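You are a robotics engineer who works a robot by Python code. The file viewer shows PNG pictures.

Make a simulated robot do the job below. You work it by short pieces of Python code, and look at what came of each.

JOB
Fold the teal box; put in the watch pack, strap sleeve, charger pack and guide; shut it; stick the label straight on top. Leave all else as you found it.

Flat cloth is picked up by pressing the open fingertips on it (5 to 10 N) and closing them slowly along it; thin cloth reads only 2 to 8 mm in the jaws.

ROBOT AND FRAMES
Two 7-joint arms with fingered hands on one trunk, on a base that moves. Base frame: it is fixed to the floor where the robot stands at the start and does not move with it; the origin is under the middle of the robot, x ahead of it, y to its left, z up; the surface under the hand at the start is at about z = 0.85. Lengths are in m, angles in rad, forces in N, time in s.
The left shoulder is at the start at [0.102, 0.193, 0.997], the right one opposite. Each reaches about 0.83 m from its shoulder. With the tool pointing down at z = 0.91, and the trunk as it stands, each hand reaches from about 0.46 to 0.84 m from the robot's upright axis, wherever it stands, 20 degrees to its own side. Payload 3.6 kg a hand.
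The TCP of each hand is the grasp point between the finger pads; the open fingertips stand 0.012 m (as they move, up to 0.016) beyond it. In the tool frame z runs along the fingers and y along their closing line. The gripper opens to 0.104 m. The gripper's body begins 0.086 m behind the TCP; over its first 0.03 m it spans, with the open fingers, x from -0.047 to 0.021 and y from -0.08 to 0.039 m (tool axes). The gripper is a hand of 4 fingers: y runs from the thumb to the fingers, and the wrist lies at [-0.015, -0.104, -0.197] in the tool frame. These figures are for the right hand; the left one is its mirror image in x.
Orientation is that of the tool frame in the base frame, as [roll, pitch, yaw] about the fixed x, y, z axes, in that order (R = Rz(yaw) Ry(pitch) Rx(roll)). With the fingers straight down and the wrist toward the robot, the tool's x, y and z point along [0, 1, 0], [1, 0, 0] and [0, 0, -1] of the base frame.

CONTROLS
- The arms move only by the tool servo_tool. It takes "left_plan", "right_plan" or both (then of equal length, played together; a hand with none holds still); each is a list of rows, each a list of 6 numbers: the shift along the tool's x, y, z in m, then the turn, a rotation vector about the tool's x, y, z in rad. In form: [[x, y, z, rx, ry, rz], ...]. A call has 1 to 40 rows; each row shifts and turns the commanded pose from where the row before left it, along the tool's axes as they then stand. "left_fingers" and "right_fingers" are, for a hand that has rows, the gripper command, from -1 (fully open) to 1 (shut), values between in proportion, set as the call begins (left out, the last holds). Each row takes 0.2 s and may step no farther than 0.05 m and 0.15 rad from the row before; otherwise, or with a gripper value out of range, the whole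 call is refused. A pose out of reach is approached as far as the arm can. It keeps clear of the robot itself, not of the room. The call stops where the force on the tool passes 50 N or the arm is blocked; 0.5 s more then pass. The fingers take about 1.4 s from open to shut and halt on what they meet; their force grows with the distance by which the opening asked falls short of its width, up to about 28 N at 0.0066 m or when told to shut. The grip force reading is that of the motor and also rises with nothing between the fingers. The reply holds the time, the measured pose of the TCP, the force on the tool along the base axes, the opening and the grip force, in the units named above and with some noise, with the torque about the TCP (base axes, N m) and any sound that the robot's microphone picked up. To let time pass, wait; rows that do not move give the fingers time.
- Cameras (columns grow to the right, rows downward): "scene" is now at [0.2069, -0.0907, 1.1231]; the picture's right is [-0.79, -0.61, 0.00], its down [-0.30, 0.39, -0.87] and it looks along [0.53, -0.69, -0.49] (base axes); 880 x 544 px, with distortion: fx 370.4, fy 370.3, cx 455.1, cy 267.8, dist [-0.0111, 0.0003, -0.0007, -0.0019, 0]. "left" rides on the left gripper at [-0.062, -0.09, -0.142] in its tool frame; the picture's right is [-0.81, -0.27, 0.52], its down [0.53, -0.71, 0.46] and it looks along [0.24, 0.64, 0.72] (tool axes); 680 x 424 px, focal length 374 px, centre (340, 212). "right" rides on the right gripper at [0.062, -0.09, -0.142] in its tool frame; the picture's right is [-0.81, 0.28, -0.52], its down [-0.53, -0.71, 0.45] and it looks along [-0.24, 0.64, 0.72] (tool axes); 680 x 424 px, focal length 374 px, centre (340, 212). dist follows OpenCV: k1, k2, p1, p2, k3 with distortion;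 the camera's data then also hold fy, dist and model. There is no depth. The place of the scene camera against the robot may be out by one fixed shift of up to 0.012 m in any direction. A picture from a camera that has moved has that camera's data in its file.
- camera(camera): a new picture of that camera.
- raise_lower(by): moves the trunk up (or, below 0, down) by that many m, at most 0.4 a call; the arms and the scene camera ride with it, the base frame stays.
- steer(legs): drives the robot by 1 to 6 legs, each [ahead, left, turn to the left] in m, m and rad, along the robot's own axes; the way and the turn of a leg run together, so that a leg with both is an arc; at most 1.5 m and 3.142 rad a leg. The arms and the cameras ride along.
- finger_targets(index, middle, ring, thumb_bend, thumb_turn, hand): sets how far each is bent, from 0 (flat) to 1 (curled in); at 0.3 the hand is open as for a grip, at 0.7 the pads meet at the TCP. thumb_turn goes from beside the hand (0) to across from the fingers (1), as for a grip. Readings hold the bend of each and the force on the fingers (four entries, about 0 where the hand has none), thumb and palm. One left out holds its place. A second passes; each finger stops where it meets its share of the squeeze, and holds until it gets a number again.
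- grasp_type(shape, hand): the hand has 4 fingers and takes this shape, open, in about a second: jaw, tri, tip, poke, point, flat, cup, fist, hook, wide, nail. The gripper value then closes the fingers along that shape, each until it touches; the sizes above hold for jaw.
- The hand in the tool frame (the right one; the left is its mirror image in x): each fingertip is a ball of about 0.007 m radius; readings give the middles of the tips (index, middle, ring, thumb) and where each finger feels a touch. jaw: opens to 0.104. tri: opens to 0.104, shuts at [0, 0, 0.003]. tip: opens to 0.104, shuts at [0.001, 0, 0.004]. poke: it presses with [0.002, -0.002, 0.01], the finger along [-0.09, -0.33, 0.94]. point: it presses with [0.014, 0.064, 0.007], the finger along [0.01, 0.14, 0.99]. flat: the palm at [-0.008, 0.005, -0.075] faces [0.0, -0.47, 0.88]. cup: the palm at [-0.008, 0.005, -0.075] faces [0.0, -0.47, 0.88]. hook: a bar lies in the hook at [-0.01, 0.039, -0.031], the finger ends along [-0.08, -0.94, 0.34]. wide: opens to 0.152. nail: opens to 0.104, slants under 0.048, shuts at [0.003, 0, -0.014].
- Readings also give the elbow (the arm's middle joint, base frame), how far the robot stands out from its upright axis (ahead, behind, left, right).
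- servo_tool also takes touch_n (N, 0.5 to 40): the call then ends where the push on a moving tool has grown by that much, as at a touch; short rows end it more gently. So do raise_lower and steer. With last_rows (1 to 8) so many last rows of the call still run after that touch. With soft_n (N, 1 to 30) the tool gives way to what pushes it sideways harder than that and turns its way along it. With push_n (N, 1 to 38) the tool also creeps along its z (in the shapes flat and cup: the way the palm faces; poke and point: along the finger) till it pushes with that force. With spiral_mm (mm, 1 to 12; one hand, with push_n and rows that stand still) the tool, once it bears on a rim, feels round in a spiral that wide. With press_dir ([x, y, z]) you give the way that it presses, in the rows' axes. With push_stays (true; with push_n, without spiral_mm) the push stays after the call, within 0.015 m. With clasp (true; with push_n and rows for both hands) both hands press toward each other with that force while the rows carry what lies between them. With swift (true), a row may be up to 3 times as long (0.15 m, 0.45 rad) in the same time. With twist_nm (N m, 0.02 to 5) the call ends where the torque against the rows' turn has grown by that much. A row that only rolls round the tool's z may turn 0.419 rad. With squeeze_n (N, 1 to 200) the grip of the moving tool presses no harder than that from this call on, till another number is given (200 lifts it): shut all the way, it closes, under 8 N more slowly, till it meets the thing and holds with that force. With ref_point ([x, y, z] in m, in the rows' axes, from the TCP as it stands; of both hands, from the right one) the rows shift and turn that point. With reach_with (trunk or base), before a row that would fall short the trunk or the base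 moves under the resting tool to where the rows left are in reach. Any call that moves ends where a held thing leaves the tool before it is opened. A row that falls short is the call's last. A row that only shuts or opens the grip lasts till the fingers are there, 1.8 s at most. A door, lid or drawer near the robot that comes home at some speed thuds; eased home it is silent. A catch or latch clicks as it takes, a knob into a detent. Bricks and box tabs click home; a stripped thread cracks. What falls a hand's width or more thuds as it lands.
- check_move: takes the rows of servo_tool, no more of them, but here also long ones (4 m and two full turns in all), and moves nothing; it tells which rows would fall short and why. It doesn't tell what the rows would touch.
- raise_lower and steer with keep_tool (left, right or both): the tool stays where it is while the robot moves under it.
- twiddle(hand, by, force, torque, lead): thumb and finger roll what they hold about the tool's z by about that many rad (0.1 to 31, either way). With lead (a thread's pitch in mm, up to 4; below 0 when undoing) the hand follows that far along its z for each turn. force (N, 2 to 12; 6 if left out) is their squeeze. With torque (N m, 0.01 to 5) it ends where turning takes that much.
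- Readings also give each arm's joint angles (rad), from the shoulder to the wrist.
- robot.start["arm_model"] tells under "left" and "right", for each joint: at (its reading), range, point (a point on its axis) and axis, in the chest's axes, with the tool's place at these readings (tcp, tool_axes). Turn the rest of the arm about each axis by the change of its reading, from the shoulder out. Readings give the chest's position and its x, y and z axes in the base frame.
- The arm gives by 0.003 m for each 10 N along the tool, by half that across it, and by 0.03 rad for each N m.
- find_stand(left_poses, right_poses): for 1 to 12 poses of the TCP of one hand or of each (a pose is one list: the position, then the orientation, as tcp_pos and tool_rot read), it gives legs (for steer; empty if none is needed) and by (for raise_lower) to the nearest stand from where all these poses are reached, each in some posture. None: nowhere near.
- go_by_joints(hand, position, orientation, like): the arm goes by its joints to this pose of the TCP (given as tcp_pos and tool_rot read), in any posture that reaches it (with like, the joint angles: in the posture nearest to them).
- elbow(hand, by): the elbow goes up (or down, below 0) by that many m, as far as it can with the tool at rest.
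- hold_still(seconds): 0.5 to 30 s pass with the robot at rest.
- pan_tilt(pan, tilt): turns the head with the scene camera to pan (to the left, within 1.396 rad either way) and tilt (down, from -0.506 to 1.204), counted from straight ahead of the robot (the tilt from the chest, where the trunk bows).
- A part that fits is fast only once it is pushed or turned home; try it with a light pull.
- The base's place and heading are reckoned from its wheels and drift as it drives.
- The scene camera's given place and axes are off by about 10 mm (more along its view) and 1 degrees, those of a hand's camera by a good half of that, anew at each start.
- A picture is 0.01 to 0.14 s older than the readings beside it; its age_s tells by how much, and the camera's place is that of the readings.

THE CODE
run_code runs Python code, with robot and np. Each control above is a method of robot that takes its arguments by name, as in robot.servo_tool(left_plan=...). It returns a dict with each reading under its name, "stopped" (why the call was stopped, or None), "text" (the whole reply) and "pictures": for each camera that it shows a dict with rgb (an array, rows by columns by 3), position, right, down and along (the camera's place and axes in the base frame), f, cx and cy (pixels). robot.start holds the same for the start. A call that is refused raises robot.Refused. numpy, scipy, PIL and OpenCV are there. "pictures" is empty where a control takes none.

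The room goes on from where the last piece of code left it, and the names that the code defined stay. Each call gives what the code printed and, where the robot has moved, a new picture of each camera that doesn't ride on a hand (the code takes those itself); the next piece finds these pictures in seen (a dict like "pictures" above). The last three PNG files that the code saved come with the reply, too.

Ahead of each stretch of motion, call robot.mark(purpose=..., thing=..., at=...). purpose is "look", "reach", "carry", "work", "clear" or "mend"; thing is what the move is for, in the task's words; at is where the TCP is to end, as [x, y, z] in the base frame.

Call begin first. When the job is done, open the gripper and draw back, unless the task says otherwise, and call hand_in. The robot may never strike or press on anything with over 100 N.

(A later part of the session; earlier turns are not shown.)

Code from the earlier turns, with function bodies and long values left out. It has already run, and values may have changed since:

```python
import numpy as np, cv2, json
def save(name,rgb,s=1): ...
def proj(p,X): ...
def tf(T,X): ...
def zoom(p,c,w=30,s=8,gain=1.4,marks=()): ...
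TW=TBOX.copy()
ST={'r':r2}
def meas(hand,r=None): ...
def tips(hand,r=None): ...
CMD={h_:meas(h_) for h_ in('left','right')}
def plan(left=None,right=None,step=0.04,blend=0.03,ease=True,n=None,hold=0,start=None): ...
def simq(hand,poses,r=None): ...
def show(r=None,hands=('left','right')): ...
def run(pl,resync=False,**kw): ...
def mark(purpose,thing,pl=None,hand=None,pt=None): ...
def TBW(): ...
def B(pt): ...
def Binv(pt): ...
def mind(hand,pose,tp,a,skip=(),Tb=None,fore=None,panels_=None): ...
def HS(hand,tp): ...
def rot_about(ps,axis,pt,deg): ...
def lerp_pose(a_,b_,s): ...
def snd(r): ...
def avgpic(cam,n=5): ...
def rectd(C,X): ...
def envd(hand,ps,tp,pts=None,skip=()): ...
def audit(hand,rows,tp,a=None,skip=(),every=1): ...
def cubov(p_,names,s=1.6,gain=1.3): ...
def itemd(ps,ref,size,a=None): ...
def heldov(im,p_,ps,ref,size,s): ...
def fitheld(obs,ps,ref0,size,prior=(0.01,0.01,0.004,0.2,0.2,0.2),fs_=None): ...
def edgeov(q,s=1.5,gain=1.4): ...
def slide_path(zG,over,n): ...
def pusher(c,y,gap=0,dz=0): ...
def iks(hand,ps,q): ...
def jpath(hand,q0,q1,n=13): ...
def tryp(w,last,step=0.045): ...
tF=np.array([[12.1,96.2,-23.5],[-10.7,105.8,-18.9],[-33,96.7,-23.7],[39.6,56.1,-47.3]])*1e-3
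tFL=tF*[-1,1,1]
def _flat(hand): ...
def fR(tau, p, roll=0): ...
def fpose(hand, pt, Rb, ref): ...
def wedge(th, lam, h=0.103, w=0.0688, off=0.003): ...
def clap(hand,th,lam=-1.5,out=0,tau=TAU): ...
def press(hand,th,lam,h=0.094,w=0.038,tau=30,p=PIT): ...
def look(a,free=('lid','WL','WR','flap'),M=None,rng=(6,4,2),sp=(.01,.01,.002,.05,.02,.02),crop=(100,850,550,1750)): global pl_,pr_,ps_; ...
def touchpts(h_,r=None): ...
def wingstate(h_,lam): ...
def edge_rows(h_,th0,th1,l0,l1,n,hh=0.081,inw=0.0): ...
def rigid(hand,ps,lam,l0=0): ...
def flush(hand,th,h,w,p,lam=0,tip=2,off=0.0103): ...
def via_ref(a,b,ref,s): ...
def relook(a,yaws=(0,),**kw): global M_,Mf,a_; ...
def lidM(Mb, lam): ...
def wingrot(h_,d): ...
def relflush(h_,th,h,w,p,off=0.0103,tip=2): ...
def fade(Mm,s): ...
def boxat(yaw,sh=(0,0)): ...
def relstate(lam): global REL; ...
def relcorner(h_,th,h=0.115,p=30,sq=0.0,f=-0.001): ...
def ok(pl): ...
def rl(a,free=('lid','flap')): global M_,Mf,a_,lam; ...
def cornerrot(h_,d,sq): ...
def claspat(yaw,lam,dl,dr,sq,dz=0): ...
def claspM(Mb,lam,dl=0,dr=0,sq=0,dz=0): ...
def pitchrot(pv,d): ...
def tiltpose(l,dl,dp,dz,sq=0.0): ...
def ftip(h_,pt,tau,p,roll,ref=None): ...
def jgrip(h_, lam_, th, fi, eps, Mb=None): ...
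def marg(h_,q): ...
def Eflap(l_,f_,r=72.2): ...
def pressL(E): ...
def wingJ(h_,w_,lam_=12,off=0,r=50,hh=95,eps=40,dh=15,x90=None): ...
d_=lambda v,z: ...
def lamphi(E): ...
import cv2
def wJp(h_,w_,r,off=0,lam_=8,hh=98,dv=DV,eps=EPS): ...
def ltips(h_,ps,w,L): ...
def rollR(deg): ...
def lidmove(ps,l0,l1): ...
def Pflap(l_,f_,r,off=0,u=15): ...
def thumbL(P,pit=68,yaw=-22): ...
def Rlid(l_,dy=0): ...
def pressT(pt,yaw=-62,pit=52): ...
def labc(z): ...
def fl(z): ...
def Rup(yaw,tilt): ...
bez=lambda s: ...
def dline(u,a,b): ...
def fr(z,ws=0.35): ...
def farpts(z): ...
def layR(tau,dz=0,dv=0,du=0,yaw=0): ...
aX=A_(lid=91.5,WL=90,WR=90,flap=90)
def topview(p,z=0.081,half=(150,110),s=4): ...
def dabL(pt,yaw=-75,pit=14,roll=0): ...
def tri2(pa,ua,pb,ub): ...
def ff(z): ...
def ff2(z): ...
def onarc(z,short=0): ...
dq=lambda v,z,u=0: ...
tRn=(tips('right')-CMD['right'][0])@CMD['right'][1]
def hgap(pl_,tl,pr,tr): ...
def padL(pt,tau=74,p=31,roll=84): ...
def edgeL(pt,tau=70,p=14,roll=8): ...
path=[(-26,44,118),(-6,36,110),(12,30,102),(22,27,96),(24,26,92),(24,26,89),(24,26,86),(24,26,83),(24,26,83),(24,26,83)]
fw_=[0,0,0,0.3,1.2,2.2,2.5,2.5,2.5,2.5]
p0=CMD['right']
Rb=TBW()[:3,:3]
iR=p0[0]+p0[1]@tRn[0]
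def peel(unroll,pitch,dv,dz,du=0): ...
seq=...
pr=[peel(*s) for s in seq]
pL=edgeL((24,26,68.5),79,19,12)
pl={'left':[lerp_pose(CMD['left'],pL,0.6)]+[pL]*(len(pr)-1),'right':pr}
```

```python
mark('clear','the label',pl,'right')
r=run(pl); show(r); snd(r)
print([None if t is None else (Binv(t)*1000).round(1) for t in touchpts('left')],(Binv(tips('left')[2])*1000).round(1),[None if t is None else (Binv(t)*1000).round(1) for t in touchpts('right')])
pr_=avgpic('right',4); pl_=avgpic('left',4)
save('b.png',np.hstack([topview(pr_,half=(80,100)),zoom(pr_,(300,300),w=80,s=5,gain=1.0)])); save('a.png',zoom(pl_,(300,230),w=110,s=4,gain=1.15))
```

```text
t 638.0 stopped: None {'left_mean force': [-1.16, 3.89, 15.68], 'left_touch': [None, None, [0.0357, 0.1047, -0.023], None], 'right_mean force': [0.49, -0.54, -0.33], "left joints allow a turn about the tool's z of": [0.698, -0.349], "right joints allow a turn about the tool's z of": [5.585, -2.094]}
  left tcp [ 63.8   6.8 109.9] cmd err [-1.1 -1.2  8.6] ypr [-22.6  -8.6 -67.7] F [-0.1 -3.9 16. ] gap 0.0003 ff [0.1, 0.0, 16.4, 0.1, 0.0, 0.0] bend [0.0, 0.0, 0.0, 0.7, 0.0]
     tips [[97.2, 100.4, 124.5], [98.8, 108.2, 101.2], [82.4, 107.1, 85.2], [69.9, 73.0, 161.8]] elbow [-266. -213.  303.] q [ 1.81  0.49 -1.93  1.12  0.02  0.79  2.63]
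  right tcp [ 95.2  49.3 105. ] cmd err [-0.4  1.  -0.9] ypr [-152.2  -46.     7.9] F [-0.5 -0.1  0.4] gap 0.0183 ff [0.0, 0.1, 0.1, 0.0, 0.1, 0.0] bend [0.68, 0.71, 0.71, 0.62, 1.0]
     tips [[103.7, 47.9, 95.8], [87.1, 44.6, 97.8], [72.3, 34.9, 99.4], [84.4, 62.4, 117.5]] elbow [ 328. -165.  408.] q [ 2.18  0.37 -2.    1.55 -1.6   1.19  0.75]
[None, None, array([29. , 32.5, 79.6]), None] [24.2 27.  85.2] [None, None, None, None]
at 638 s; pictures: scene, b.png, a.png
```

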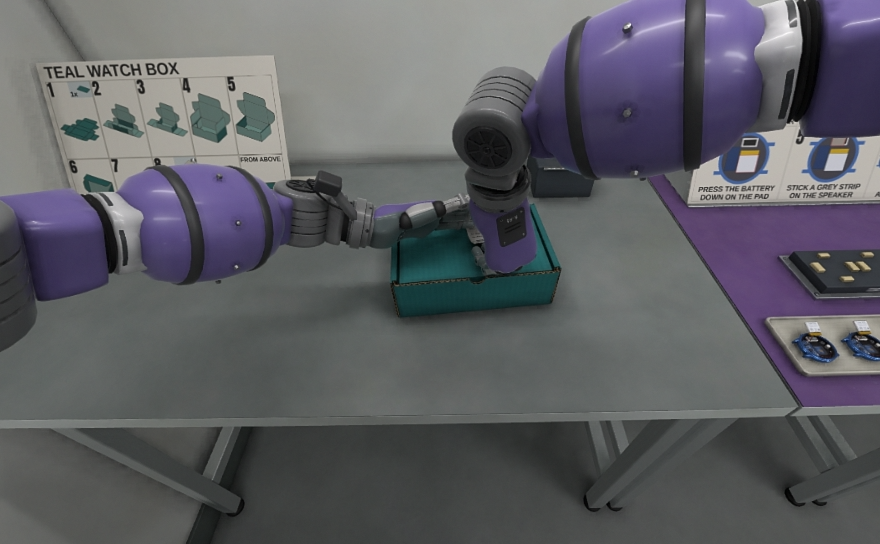

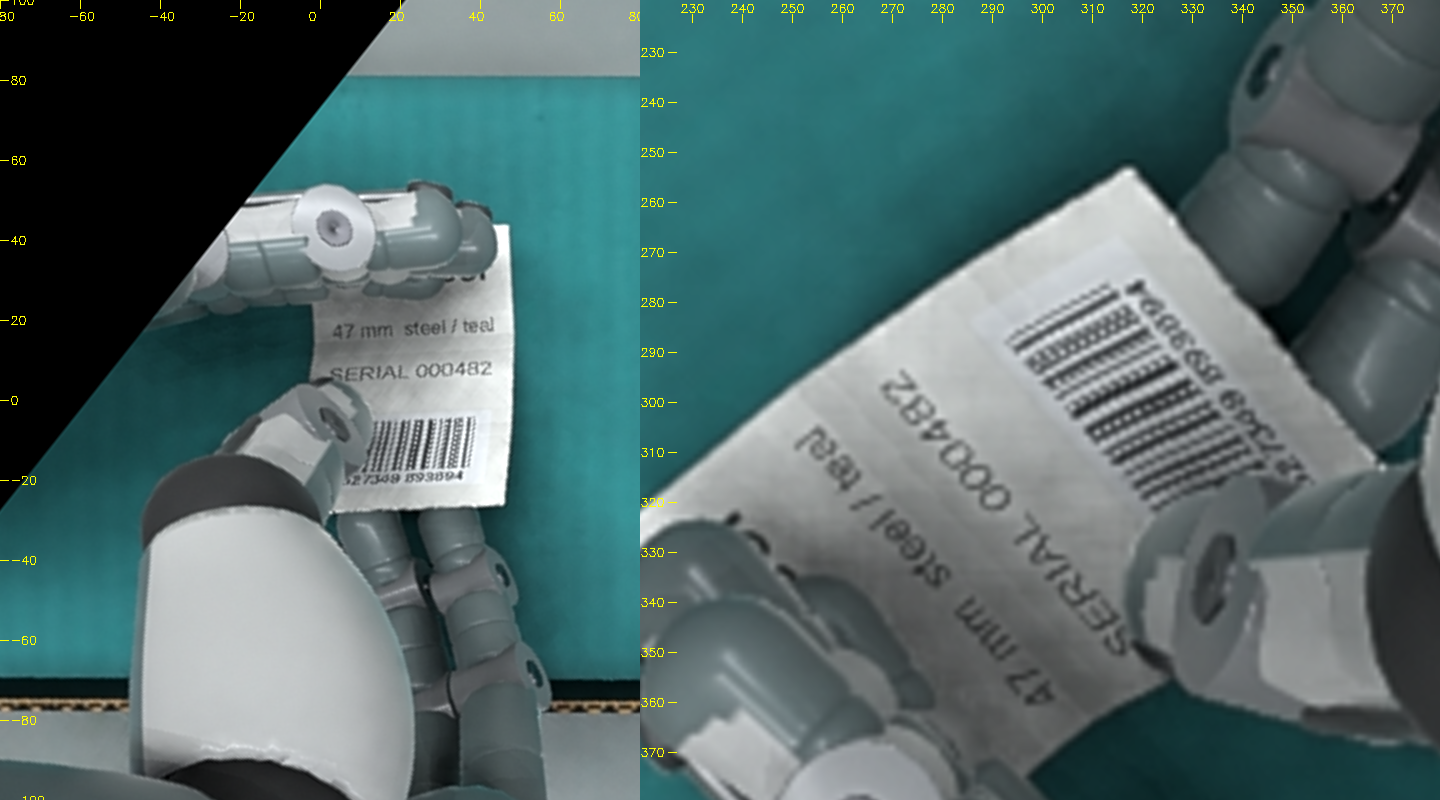

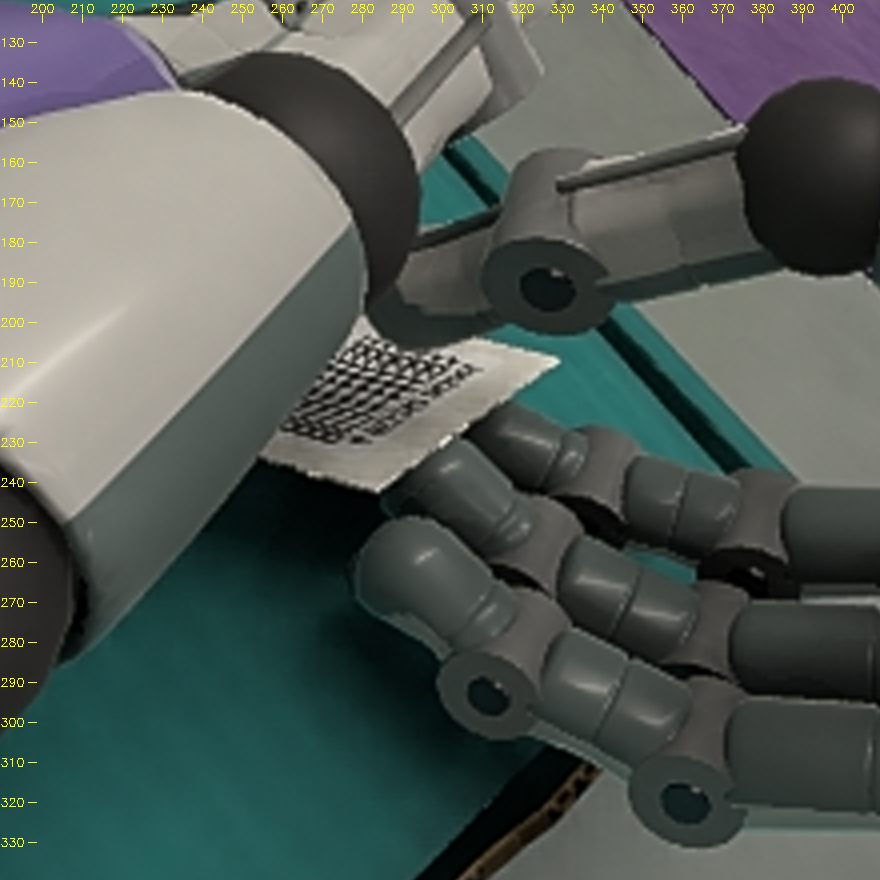

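```python
CMD['right']=meas('right'); p0=CMD['right']; Rb=TBW()[:3,:3]
dq=lambda v,z,u=0:(p0[0]+Rb@np.array([u,v,z])*1e-3,p0[1])
pl={'right':[dq(-4,0),dq(-11,0.5),dq(-19,2),dq(-28,6,1),dq(-35,14,5),dq(-38,25,12),dq(-38,33,18)]}
print([mind('right',ps,tRn,aX)[0] for ps in pl['right']])
if ok(pl):
    mark('clear','the label',pl,'right')
    r=run(pl); show(r); snd(r)
    pr_=avgpic('right',4); pl_=avgpic('left',4)
    save('b.png',np.hstack([topview(pr_,half=(80,100)),topview(pl_,half=(80,100))])); save('a.png',np.hstack([pr_['rgb'],pl_['rgb']]))
```

```text
[np.float64(6.5), np.float64(7.1), np.float64(8.8), np.float64(12.9), np.float64(21.0), np.float64(32.1), np.float64(40.1)]
every row is in reach
t 639.9 stopped: None {'left_touch': [None, None, [0.0347, 0.1038, -0.023], None], "right joints allow a turn about the tool's z of": [1.92, -2.094]}
  left tcp [ 63.7   7.3 110. ] cmd err [-1.2 -0.7  8.7] ypr [-22.5  -8.6 -67.7] F [-0.6 -2.9 17.2] gap 0.0003 ff [0.1, 0.0, 16.4, 0.0, 0.0, 0.0] bend [0.0, 0.0, 0.0, 0.7, 0.0]
     tips [[96.9, 101.0, 124.6], [98.5, 108.8, 101.3], [83.1, 107.2, 85.0], [69.7, 73.5, 161.9]] elbow [-268. -214.  301.] q [ 1.81  0.49 -1.93  1.12  0.02  0.79  2.63]
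  right tcp [115.8  13.5 138.3] cmd err [-2.6 -0.7  0.3] ypr [-152.3  -46.1    7.8] F [0.6 0.2 0.4] gap 0.0183 ff [0.0, 0.1, 0.0, 0.0, 0.0, 0.1] bend [0.68, 0.71, 0.71, 0.62, 1.0]
     tips [[124.2, 12.1, 129.1], [107.7, 8.8, 131.2], [92.8, -0.9, 132.7], [105.0, 26.6, 150.8]] elbow [ 362. -180.  432.] q [ 2.27  0.49 -1.99  1.77 -1.59  1.24  0.83]
at 640 s; pictures: scene, b.png, a.png
```

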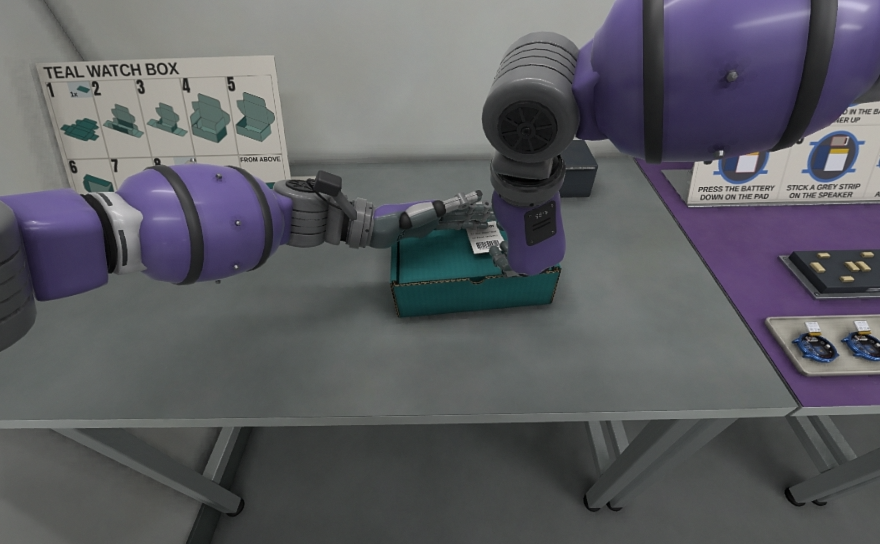

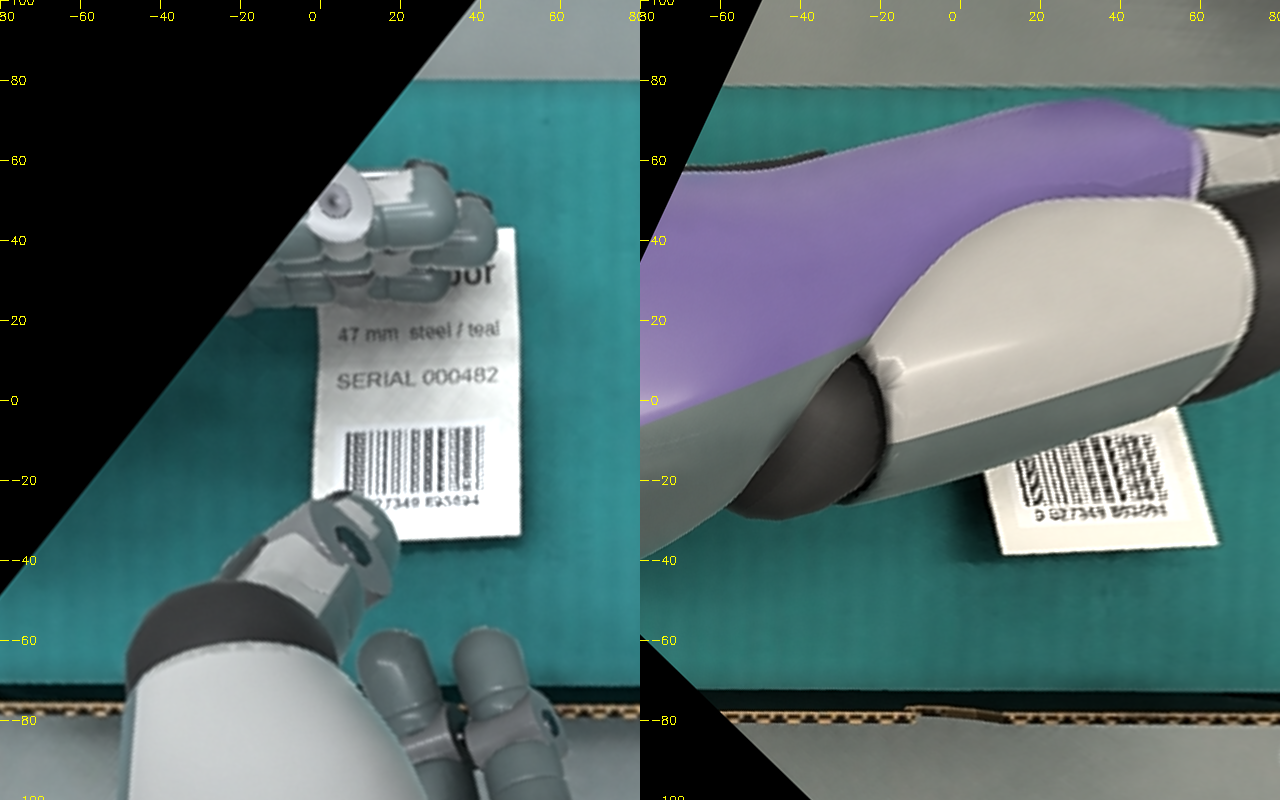

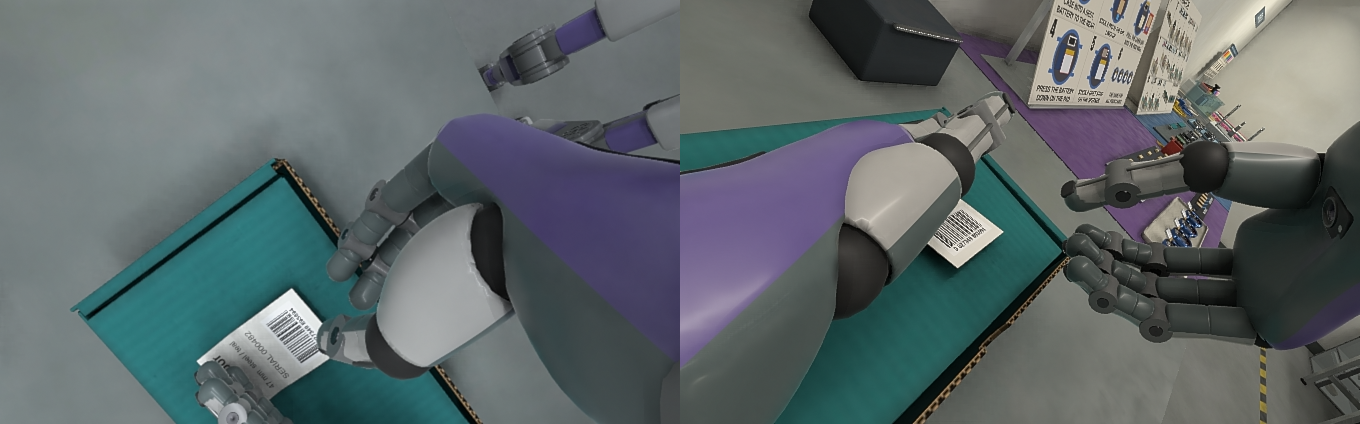

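```python
ps=robot.camera(camera='scene')['pictures']['scene']
pr=robot.camera(camera='right')['pictures']['right']
plf=robot.camera(camera='left')['pictures']['left']
from PIL import Image
Image.fromarray(ps['rgb']).save('s.png');Image.fromarray(pr['rgb']).save('r.png');Image.fromarray(plf['rgb']).save('l.png')
```

```text
at 640 s; pictures: s.png, r.png, l.png
```

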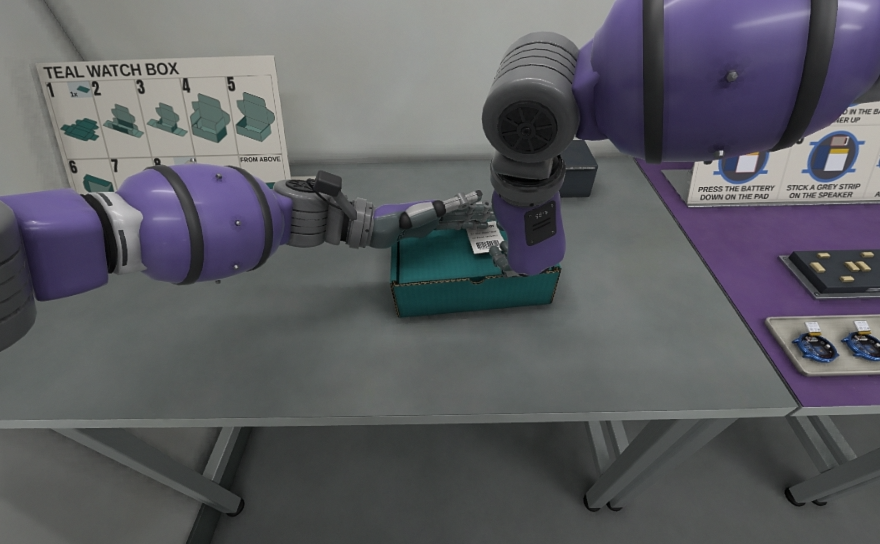

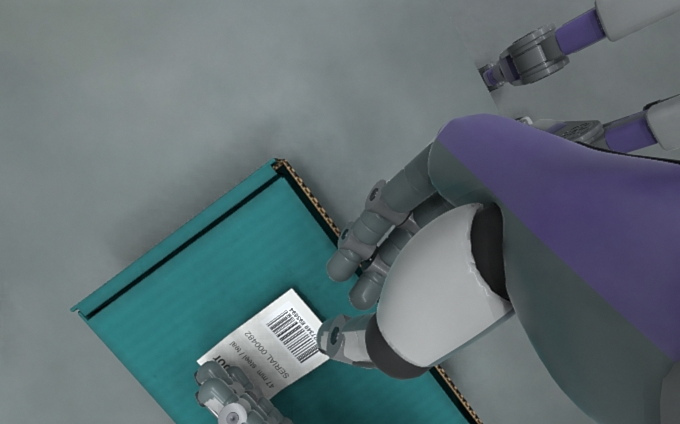

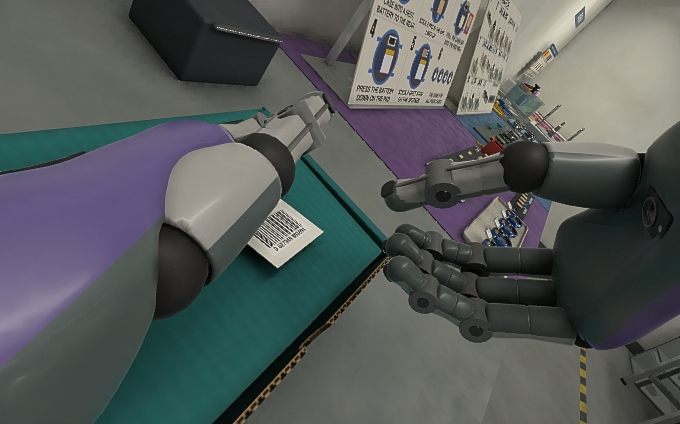

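```python
show()
pr=avgpic('right',4); plf=avgpic('left',4); ps=avgpic('scene',4)
save('a.png',topview(pr,z=0.081,half=(120,100),s=4))
save('b.png',zoom(plf,(285,235),w=60,s=6))
save('c.png',zoom(ps,(485,235),w=50,s=8))
print(tF,tFL)
```

```text
t 639.9 stopped: None {'left_touch': [None, None, [0.0347, 0.1038, -0.023], None], "right joints allow a turn about the tool's z of": [1.92, -2.094]}
  left tcp [ 63.7   7.3 110. ] cmd err [-1.2 -0.7  8.7] ypr [-22.5  -8.6 -67.7] F [-0.6 -2.9 17.2] gap 0.0003 ff [0.1, 0.0, 16.4, 0.0, 0.0, 0.0] bend [0.0, 0.0, 0.0, 0.7, 0.0]
     tips [[96.9, 101.0, 124.6], [98.5, 108.8, 101.3], [83.1, 107.2, 85.0], [69.7, 73.5, 161.9]] elbow [-268. -214.  301.] q [ 1.81  0.49 -1.93  1.12  0.02  0.79  2.63]
  right tcp [115.8  13.5 138.3] cmd err [-2.6 -0.7  0.3] ypr [-152.3  -46.1    7.8] F [0.6 0.2 0.4] gap 0.0183 ff [0.0, 0.1, 0.0, 0.0, 0.0, 0.1] bend [0.68, 0.71, 0.71, 0.62, 1.0]
     tips [[124.2, 12.1, 129.1], [107.7, 8.8, 131.2], [92.8, -0.9, 132.7], [105.0, 26.6, 150.8]] elbow [ 362. -180.  432.] q [ 2.27  0.49 -1.99  1.77 -1.59  1.24  0.83]
[[ 0.0121  0.0962 -0.0235]
 [-0.0107  0.1058 -0.0189]
 [-0.033   0.0967 -0.0237]
 [ 0.0396  0.0561 -0.0473]] [[-0.0121  0.0962 -0.0235]
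 [ 0.0107  0.1058 -0.0189]
 [ 0.033   0.0967 -0.0237]
 [-0.0396  0.0561 -0.0473]]
at 640 s; pictures: a.png, b.png, c.png
```

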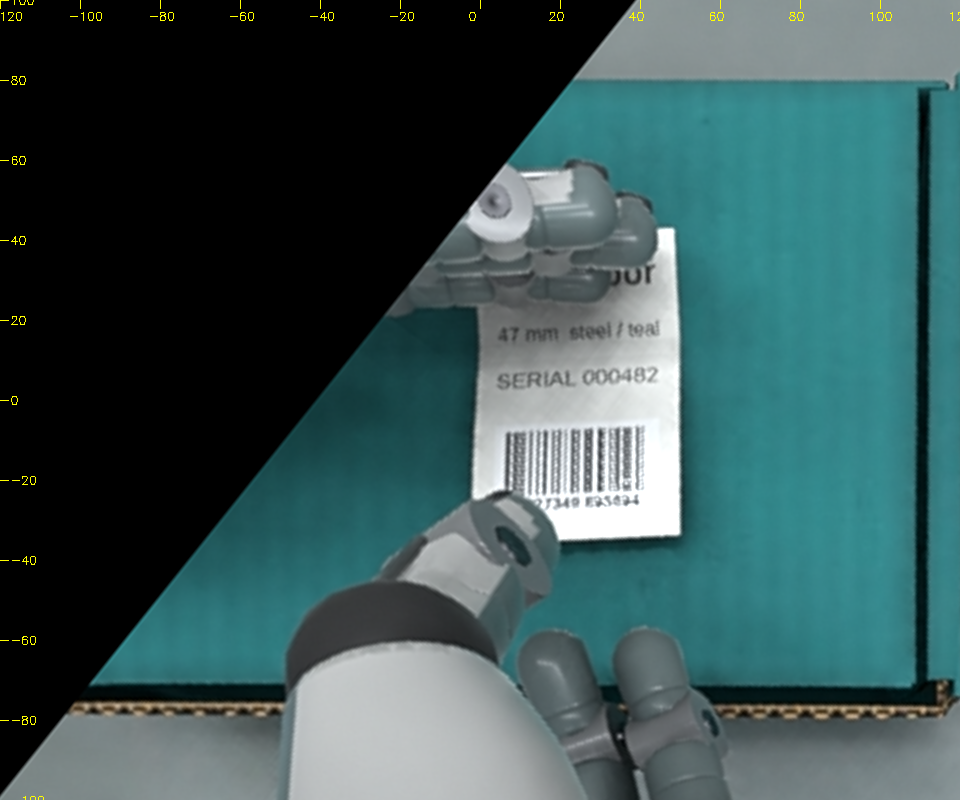

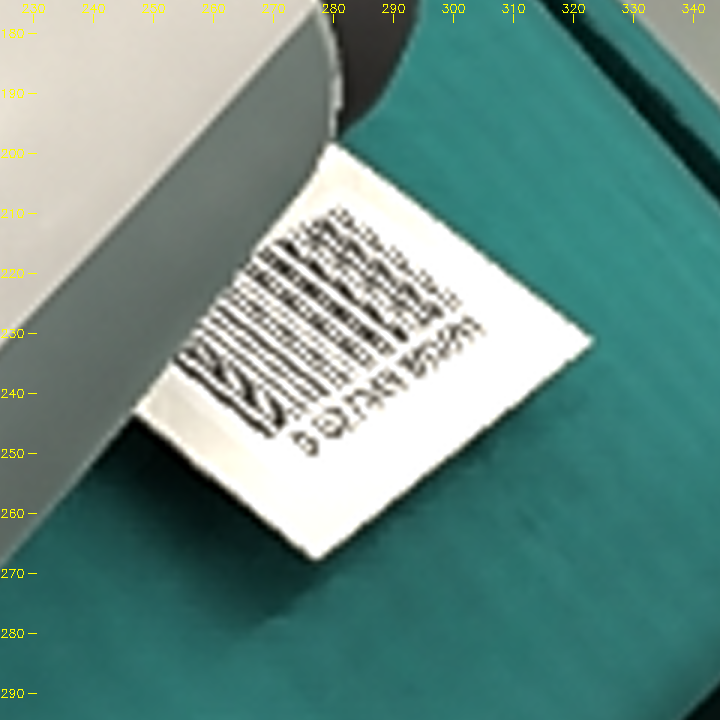

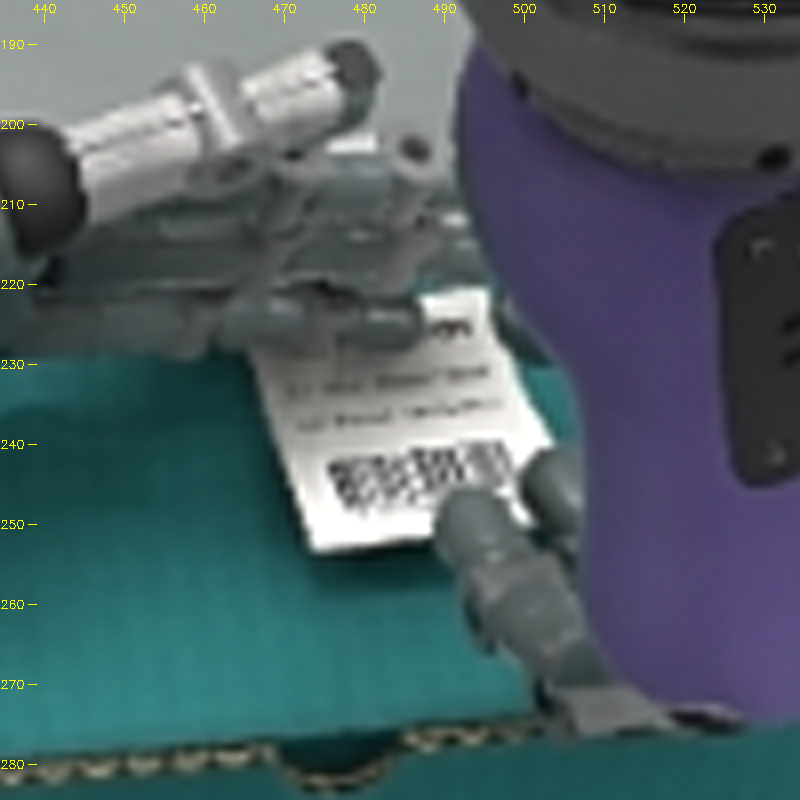

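```python
r=ST['r']
def tooltips(h):
    p_,R=meas(h); return (tips(h)-p_)@R
tL=tooltips('left'); tR=tooltips('right')
print(tL.round(4),tR.round(4))
print('ring tip box',(Binv(tips('left')[2])*1000).round(1), 'touch',(Binv(touchpts('left')[2])*1000).round(1))
pR0,RR0=meas('right')
camp=np.array([0.062,-0.09,-0.142]); 
def campx(pose,X):
    p_,R=pose; c=p_+R@camp; d=R.T@(X-c); rr=np.array([-0.81,0.28,-0.52]); dd=np.array([-0.53,-0.71,0.45]); al=np.array([-0.24,0.64,0.72])
    return np.array([340+374*d@rr/(d@al),212+374*d@dd/(d@al)]).round()
print('cam',((pR0+RR0@camp)*1000).round())
for d in [(0,0,0),(30,-50,10),(50,-50,20),(60,-40,20),(20,-70,20),(70,-60,30),(0,-60,10)]:
    ps_=(pR0+np.array(d)*1e-3,RR0)
    g=[hgap(edgeL((u,v,80),79,19,12),tL,ps_,tR) for u,v in[(24,2),(24,-26),(41,-26)]]
    q,e,pts=simq('right',[ps_])[-1]
    print(d,g,[campx(ps_,B(np.array(x)*1e-3)) for x in[(0,43,80),(50,43,80),(50,-40,80),(0,-40,80)]],np.round(q,2),np.round(e,4))
for u,v in[(24,2),(24,-26),(41,-26),(7,-26),(7,2),(7,29)]:
    ps_=edgeL((u,v,84),79,19,12); q,e,pts=simq('left',[ps_])[-1]
    print(u,v,mind('left',ps_,tL,aX),mind('left',ps_,tL,aX,skip=('ring',)),np.round(q,2),np.round(e,4))
print(set(HS('left',tL)[2]))
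```

```text
[[-0.0116  0.0966 -0.025 ]
 [ 0.0106  0.1055 -0.0188]
 [ 0.0308  0.0972 -0.0241]
 [-0.0405  0.0571 -0.047 ]] [[ 0.0055  0.0109  0.0032]
 [-0.0102  0.0045  0.0037]
 [-0.0275  0.0028 -0.0002]
 [-0.0017 -0.0207  0.003 ]]
ring tip box [24.9 27.  85. ] touch [28.5 32.2 80.6]
cam [169.  -4. 309.]
(0, 0, 0) [(21, 'thumb', 'ring_tip'), (11, 'thumb_tip', 'thumb_tip'), (-5, 'thumb_tip', 'thumb_tip')] [array([236., 408.]), array([186., 350.]), array([293., 274.]), array([340., 335.])] [ 2.27  0.49 -1.99  1.77 -1.6   1.24  0.83] 0.0
(30, -50, 10) [(69, 'thumb', 'ring_tip'), (51, 'thumb', 'ring_tip'), (37, 'thumb', 'ring_tip')] [array([196., 467.]), array([149., 414.]), array([249., 343.]), array([294., 399.])] [ 2.34  0.63 -2.01  2.03 -1.63  1.26  0.94] 0.0
(50, -50, 20) [(86, 'thumb', 'ring_tip'), (71, 'thumb', 'ring_tip'), (56, 'thumb', 'ring_tip')] [array([215., 478.]), array([171., 428.]), array([266., 360.]), array([309., 413.])] [ 2.37  0.69 -2.01  2.05 -1.61  1.27  0.89] 0.0001
(60, -40, 20) [(90, 'thumb', 'ring_tip'), (77, 'thumb_tip', 'ring_tip'), (62, 'thumb_tip', 'ring_tip')] [array([235., 482.]), array([191., 432.]), array([286., 365.]), array([328., 417.])] [ 2.36  0.71 -2.02  2.02 -1.61  1.27  0.84] 0.0002
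(20, -70, 20) [(72, 'thumb', 'thumb_tip'), (54, 'thumb', 'ring_tip'), (44, 'thumb', 'thumb_tip')] [array([169., 458.]), array([123., 406.]), array([219., 338.]), array([263., 391.])] [ 2.36  0.61 -1.99  2.09 -1.61  1.28  1.01] 0.0001
(70, -60, 30) [(109, 'thumb', 'ring_tip'), (95, 'thumb', 'ring_tip'), (80, 'thumb', 'ring_tip')] [array([221., 494.]), array([178., 446.]), array([269., 382.]), array([310., 431.])] [ 2.4   0.77 -2.02  2.11 -1.61  1.29  0.87] 0.0
(0, -60, 10) [(47, 'thumb', 'thumb_tip'), (32, 'thumb', 'ring_tip'), (20, 'thumb', 'thumb_tip')] [array([161., 439.]), array([112., 385.]), array([212., 312.]), array([260., 369.])] [ 2.33  0.54 -1.99  2.02 -1.62  1.26  1.02] 0.0001
24 2 (np.float64(-4.1), 'ring_tip:lid') (np.float64(-4.1), 'ring_tip:lid') [ 1.86  0.55 -1.97  1.29  0.02  0.69  2.69] 0.0
24 -26 (np.float64(-3.6), 'ring_tip:lid') (np.float64(-3.6), 'ring_tip:lid') [ 1.87  0.62 -1.98  1.44  0.01  0.6   2.68] 0.0001
41 -26 (np.float64(-3.6), 'ring_tip:lid') (np.float64(-3.6), 'ring_tip:lid') [ 1.87  0.58 -1.97  1.43  0.02  0.57  2.69] 0.0001
7 -26 (np.float64(-3.6), 'ring_tip:lid') (np.float64(-3.6), 'ring_tip:lid') [ 1.88  0.66 -1.98  1.45  0.    0.63  2.67] 0.0001
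7 2 (np.float64(-4.1), 'ring_tip:lid') (np.float64(-4.1), 'ring_tip:lid') [ 1.87  0.59 -1.97  1.3   0.01  0.72  2.68] 0.0
7 29 (np.float64(-4.6), 'ring_tip:lid') (np.float64(-4.6), 'ring_tip:lid') [ 1.85  0.52 -1.97  1.12  0.02  0.82  2.7 ] 0.0
{np.str_('index'), np.str_('middle_tip'), np.str_('ring'), np.str_('palm'), np.str_('thumb_tip'), np.str_('wrist'), np.str_('index_tip'), np.str_('thenar'), np.str_('bracket'), np.str_('flange'), np.str_('camera'), np.str_('middle'), np.str_('ring_tip'), np.str_('thumb')}
at 640 s; pictures: none, as the robot has not moved
```

```python
from scipy.spatial.transform import Rotation as Rot
best=[]
for du in (30,45,60):
  for dv in (-20,-35,-50):
    for dz in (10,25):
      for rx in (0,6,12):
        for ry in (0,6,12):
          Rn=Rot.from_euler('xyz',[rx,ry,0],degrees=True).as_matrix()@RR0
          ps_=(pR0+np.array([du,dv,dz])*1e-3,Rn)
          g=min(hgap(edgeL((u,v,z),79,19,12),tL,ps_,tR)[0] for u,v,z in[(24,-26,72),(41,-26,92),(41,-26,72)])
          px=np.array([campx(ps_,B(np.array(x)*1e-3)) for x in[(0,43,80),(50,43,80),(50,-40,80),(0,-40,80)]])
          if g>=30 and px[:,1].max()<400:
              best.append((np.linalg.norm([du,dv,dz])+2*np.hypot(rx,ry),du,dv,dz,rx,ry,g,px.tolist()))
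best.sort()
for b in best[:8]:
    ps_=(pR0+np.array(b[1:4])*1e-3,Rot.from_euler('xyz',[b[4],b[5],0],degrees=True).as_matrix()@RR0)
    q,e,pts=simq('right',[ps_])[-1]
    print(b,np.round(q,2),round(e,4),mind('right',ps_,tR,aX))
print([ (j['range']) for j in robot.start['arm_model']['right']['joints']] if 'joints' in robot.start['arm_model']['right'] else robot.start['arm_model']['right'].keys())
```

```text
(np.float64(79.27325813850506), 30, -35, 25, 6, 12, 31, [[232.0, 388.0], [188.0, 348.0], [273.0, 290.0], [315.0, 335.0]]) [ 2.32  0.78 -1.99  2.1  -1.74  1.08  0.96] 0.0 (np.float64(68.8), 'index_tip:F')
(np.float64(79.27325813850506), 30, -35, 25, 12, 6, 30, [[252.0, 388.0], [211.0, 344.0], [292.0, 293.0], [333.0, 341.0]]) [ 2.35  0.7  -2.04  2.15 -1.9   1.15  1.12] 0.0 (np.float64(69.2), 'index_tip:F')
(np.float64(81.1110311572373), 30, -35, 10, 12, 12, 30, [[244.0, 386.0], [199.0, 347.0], [283.0, 294.0], [327.0, 339.0]]) [ 2.3   0.77 -2.05  2.17 -1.96  1.05  1.13] 0.0 (np.float64(54.5), 'index_tip:F')
(np.float64(82.05962081593378), 45, -20, 25, 6, 12, 40, [[258.0, 393.0], [216.0, 354.0], [302.0, 297.0], [342.0, 341.0]]) [ 2.32  0.81 -1.99  2.05 -1.72  1.07  0.87] 0.0 (np.float64(65.5), 'index_tip:F')
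(np.float64(82.05962081593378), 45, -20, 25, 12, 6, 40, [[277.0, 395.0], [237.0, 352.0], [320.0, 301.0], [360.0, 349.0]]) [ 2.35  0.74 -2.05  2.11 -1.88  1.13  1.04] 0.0 (np.float64(66.0), 'index_tip:F')
(np.float64(84.19050360255872), 45, -20, 10, 12, 12, 39, [[270.0, 392.0], [227.0, 353.0], [312.0, 301.0], [354.0, 346.0]]) [ 2.3   0.81 -2.05  2.12 -1.94  1.03  1.05] 0.0 (np.float64(50.6), 'index_tip:F')
(np.float64(86.38156790546185), 30, -35, 25, 12, 12, 30, [[249.0, 371.0], [207.0, 333.0], [287.0, 282.0], [328.0, 326.0]]) [ 2.33  0.78 -2.02  2.17 -1.92  1.07  1.11] 0.0 (np.float64(68.5), 'index_tip:F')
(np.float64(89.16793058289059), 45, -20, 25, 12, 12, 39, [[274.0, 377.0], [233.0, 339.0], [315.0, 289.0], [355.0, 332.0]]) [ 2.32  0.81 -2.03  2.13 -1.89  1.05  1.02] 0.0 (np.float64(65.3), 'index_tip:F')
dict_keys(['at', 'range', 'point', 'axis', 'slides', 'tcp', 'tool_axes'])
at 640 s; pictures: none, as the robot has not moved
```

```python
PRv=(pR0+np.array([45,-20,25])*1e-3,Rot.from_euler('xyz',[6,12,0],degrees=True).as_matrix()@RR0)
pl=plan(left=[edgeL((24,26,93),79,19,12),edgeL((24,2,95),79,19,12)],right=[PRv],step=0.02,blend=0.008)
print(len(pl['left']),[hgap(a,tL,b,tR)[0] for a,b in zip(pl['left'],pl['right'])])
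if ok(pl):
    mark('reach','label',pl,'left')
    r=run(pl); show(r)
    pr=avgpic('right',3); plf=avgpic('left',3); ps=avgpic('scene',3)
    save('a.png',topview(pr,z=0.081,half=(120,100),s=4))
    save('b.png',plf['rgb'],1.5)
    save('c.png',zoom(ps,(485,235),w=50,s=8))
```

```text
6 [38, 47, 56, 60, 65, 68]
every row is in reach
t 642.4 stopped: None {"left joints allow a turn about the tool's z of": [1.047, -0.349], "right joints allow a turn about the tool's z of": [4.363, -1.745]}
  left tcp [ 67.2 -17.  130.5] cmd err [-1.1 -1.3  2.7] ypr [-14.  -17.5 -67.8] F [ 0.1 -0.1  0.1] gap 0.0003 ff [0.0, 0.1, 0.0, 0.1, 0.0, 0.0] bend [0.0, 0.0, 0.0, 0.7, 0.0]
     tips [[100.2, 77.4, 139.3], [101.3, 84.0, 115.5], [85.9, 79.5, 97.3], [73.7, 52.0, 178.4]] elbow [-288. -222.  328.] q [ 1.88  0.57 -1.97  1.31  0.01  0.7   2.71]
  right tcp [159.9  -7.  164. ] cmd err [-0.9 -0.6  0.7] ypr [-153.7  -56.6   -0.2] F [-0.6  1.2 -0.5] gap 0.0183 ff [0.0, 0.0, 0.0, 0.1, 0.0, 0.0] bend [0.68, 0.71, 0.71, 0.62, 1.0]
     tips [[166.3, -7.6, 153.1], [150.5, -11.0, 158.2], [136.0, -20.7, 161.9], [152.2, 4.7, 179.6]] elbow [ 446. -228.  430.] q [ 2.3   0.8  -1.98  2.04 -1.72  1.08  0.88]
at 642 s; pictures: scene, a.png, b.png, c.png
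```

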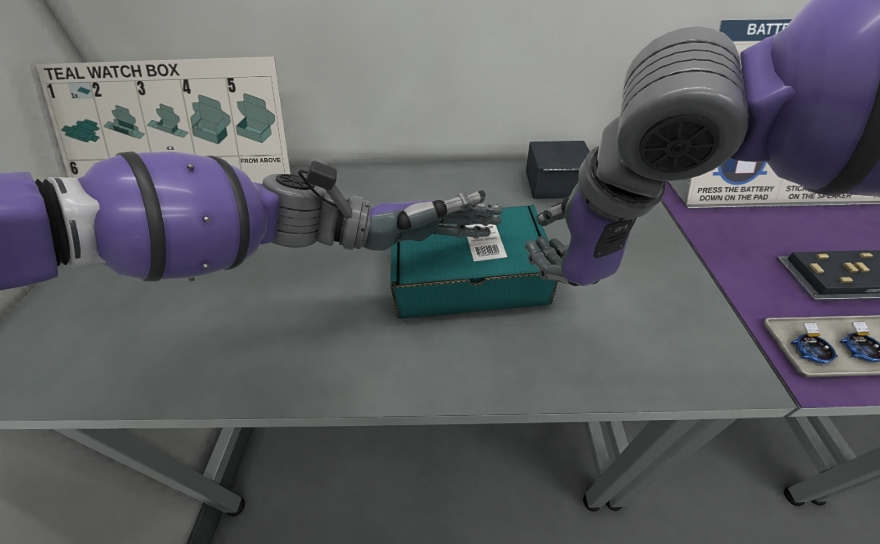

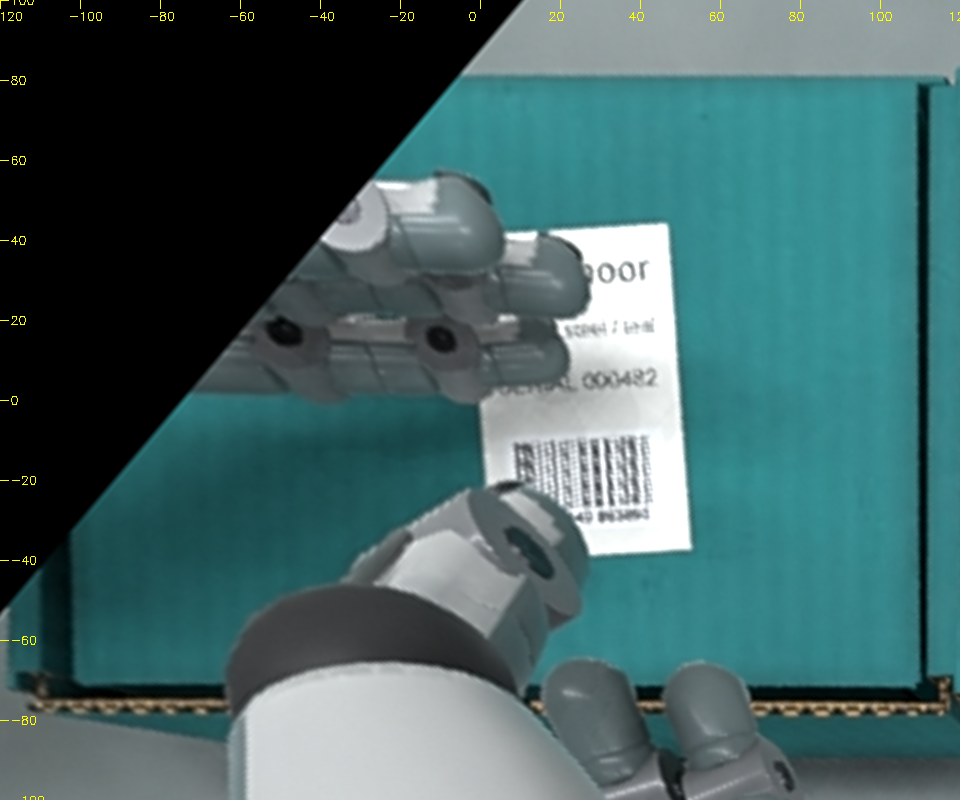

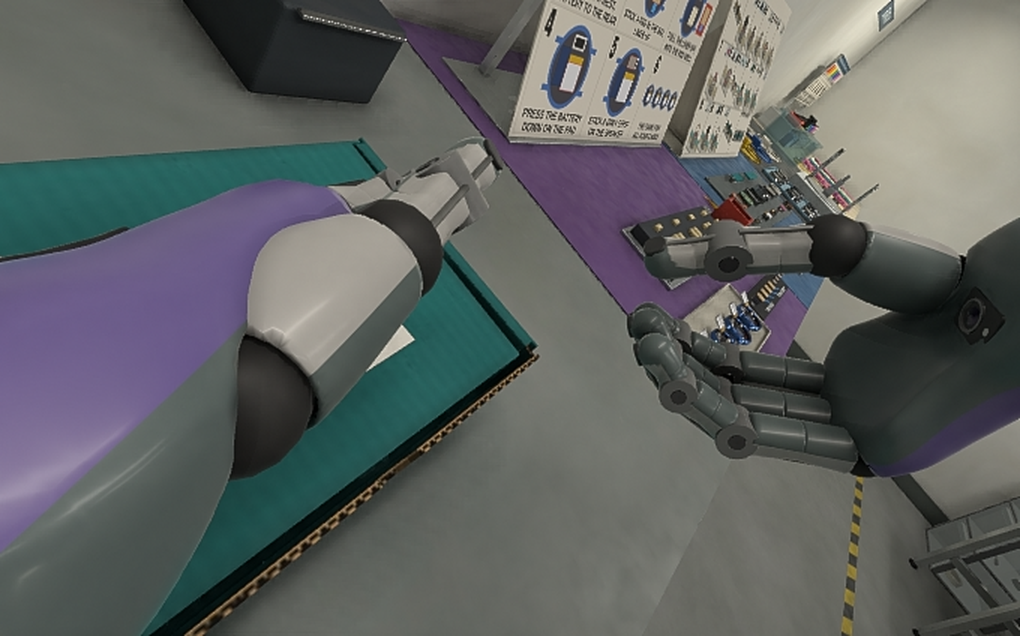

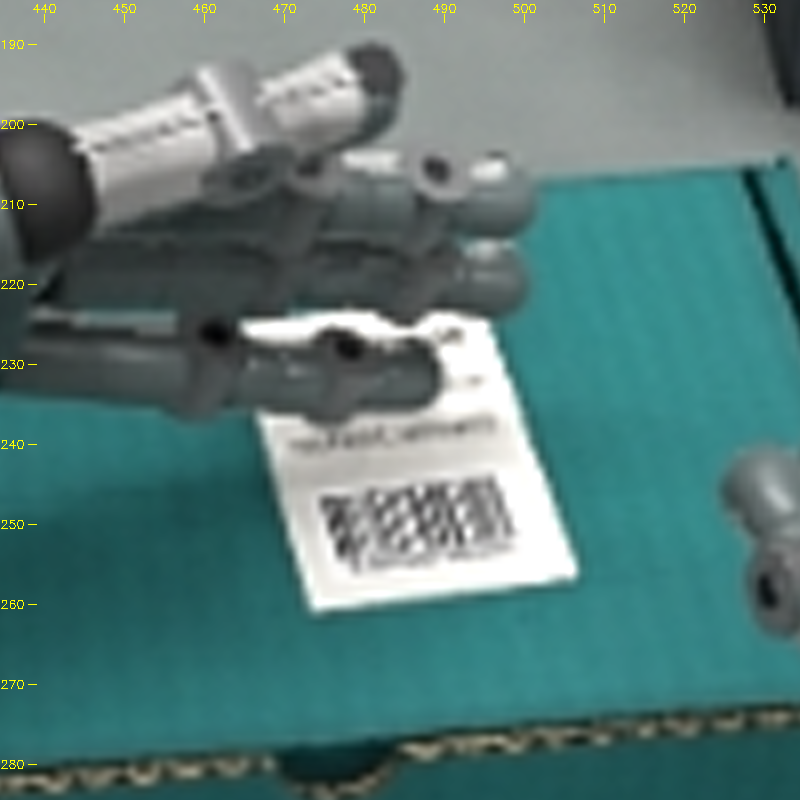

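```python
pr=avgpic('right',8); ps=avgpic('scene',8)
def rect(p,z,half=(130,100),s=4):
    u=np.arange(-half[0]*s,half[0]*s)/s; v=-np.arange(-half[1]*s,half[1]*s)/s; U,V=np.meshgrid(u,v)
    X=tf(TBW(),np.c_[U.ravel()*1e-3,V.ravel()*1e-3,np.full(U.size,z)]); px=proj(p,tf(TW,X)).astype(np.float32)
    return cv2.remap(np.asarray(p['rgb']).astype(np.float32),px[:,0].reshape(U.shape),px[:,1].reshape(U.shape),cv2.INTER_CUBIC),u,v
def edgefit(p,z,kind,c,rng,w,ch,sign):
    im,u,v=rect(p,z); g=cv2.GaussianBlur(im[...,ch],(0,0),1.5); pts=[]
    for t in np.arange(rng[0],rng[1],1.0):
        if kind=='v':   # edge running along v at u~c
            i=np.abs(v-t).argmin(); m=np.where(np.abs(u-c)<w)[0]; d=sign*np.gradient(g[i])[m]; ax=u[m]
        else:
            j=np.abs(u-t).argmin(); m=np.where(np.abs(v-c)<w)[0]; d=-sign*np.gradient(g[:,j])[m]; ax=v[m]
        ww=np.clip(d-0.5*d.max(),0,None); pts.append((t,(ww*ax).sum()/ww.sum()))
    pts=np.array(pts); k=np.polyfit(pts[:,0],pts[:,1],1); res=pts[:,1]-np.polyval(k,pts[:,0])
    ang=np.degrees(np.arctan(k[0]))*(-1 if kind=='v' else 1)
    return round(ang,2),round(np.polyval(k,np.mean(rng)),1),round(res.std(),2)
print('right cam: label right edge',edgefit(pr,.0805,'v',50,(-34,42),7,0,-1),' far edge',edgefit(pr,.0805,'u',43,(28,45),5,0,-1),' near edge',edgefit(pr,.0805,'u',-38,(30,50),5,0,1),'left',edgefit(pr,.0805,'v',1,(-19,-2),4,0,1))
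print(' lid right edge',edgefit(pr,.0805,'v',109,(-60,70),3,1,-1),' lid back',edgefit(pr,.0805,'u',81,(10,100),4,0,1),' lid front',edgefit(pr,.0785,'u',-71,(70,105),3,1,1))
save('a.png',topview(pr,z=0.0805,half=(130,100),s=4)); save('c.png',topview(ps,z=0.0805,half=(130,100),s=4))
save('b.png',zoom(pr,(285,345),w=75,s=6,gain=1.0))
```

```text
right cam: label right edge (np.float64(4.16), np.float64(49.5), np.float64(0.03))  far edge (np.float64(3.6), np.float64(44.0), np.float64(0.04))  near edge (np.float64(3.42), np.float64(-37.7), np.float64(0.04)) left (np.float64(4.7), np.float64(0.2), np.float64(0.02))
 lid right edge (np.float64(0.25), np.float64(109.4), np.float64(0.05))  lid back (np.float64(-0.08), np.float64(81.7), np.float64(0.04))  lid front (np.float64(-0.37), np.float64(-70.8), np.float64(0.04))
at 642 s; pictures: a.png, c.png, b.png
```

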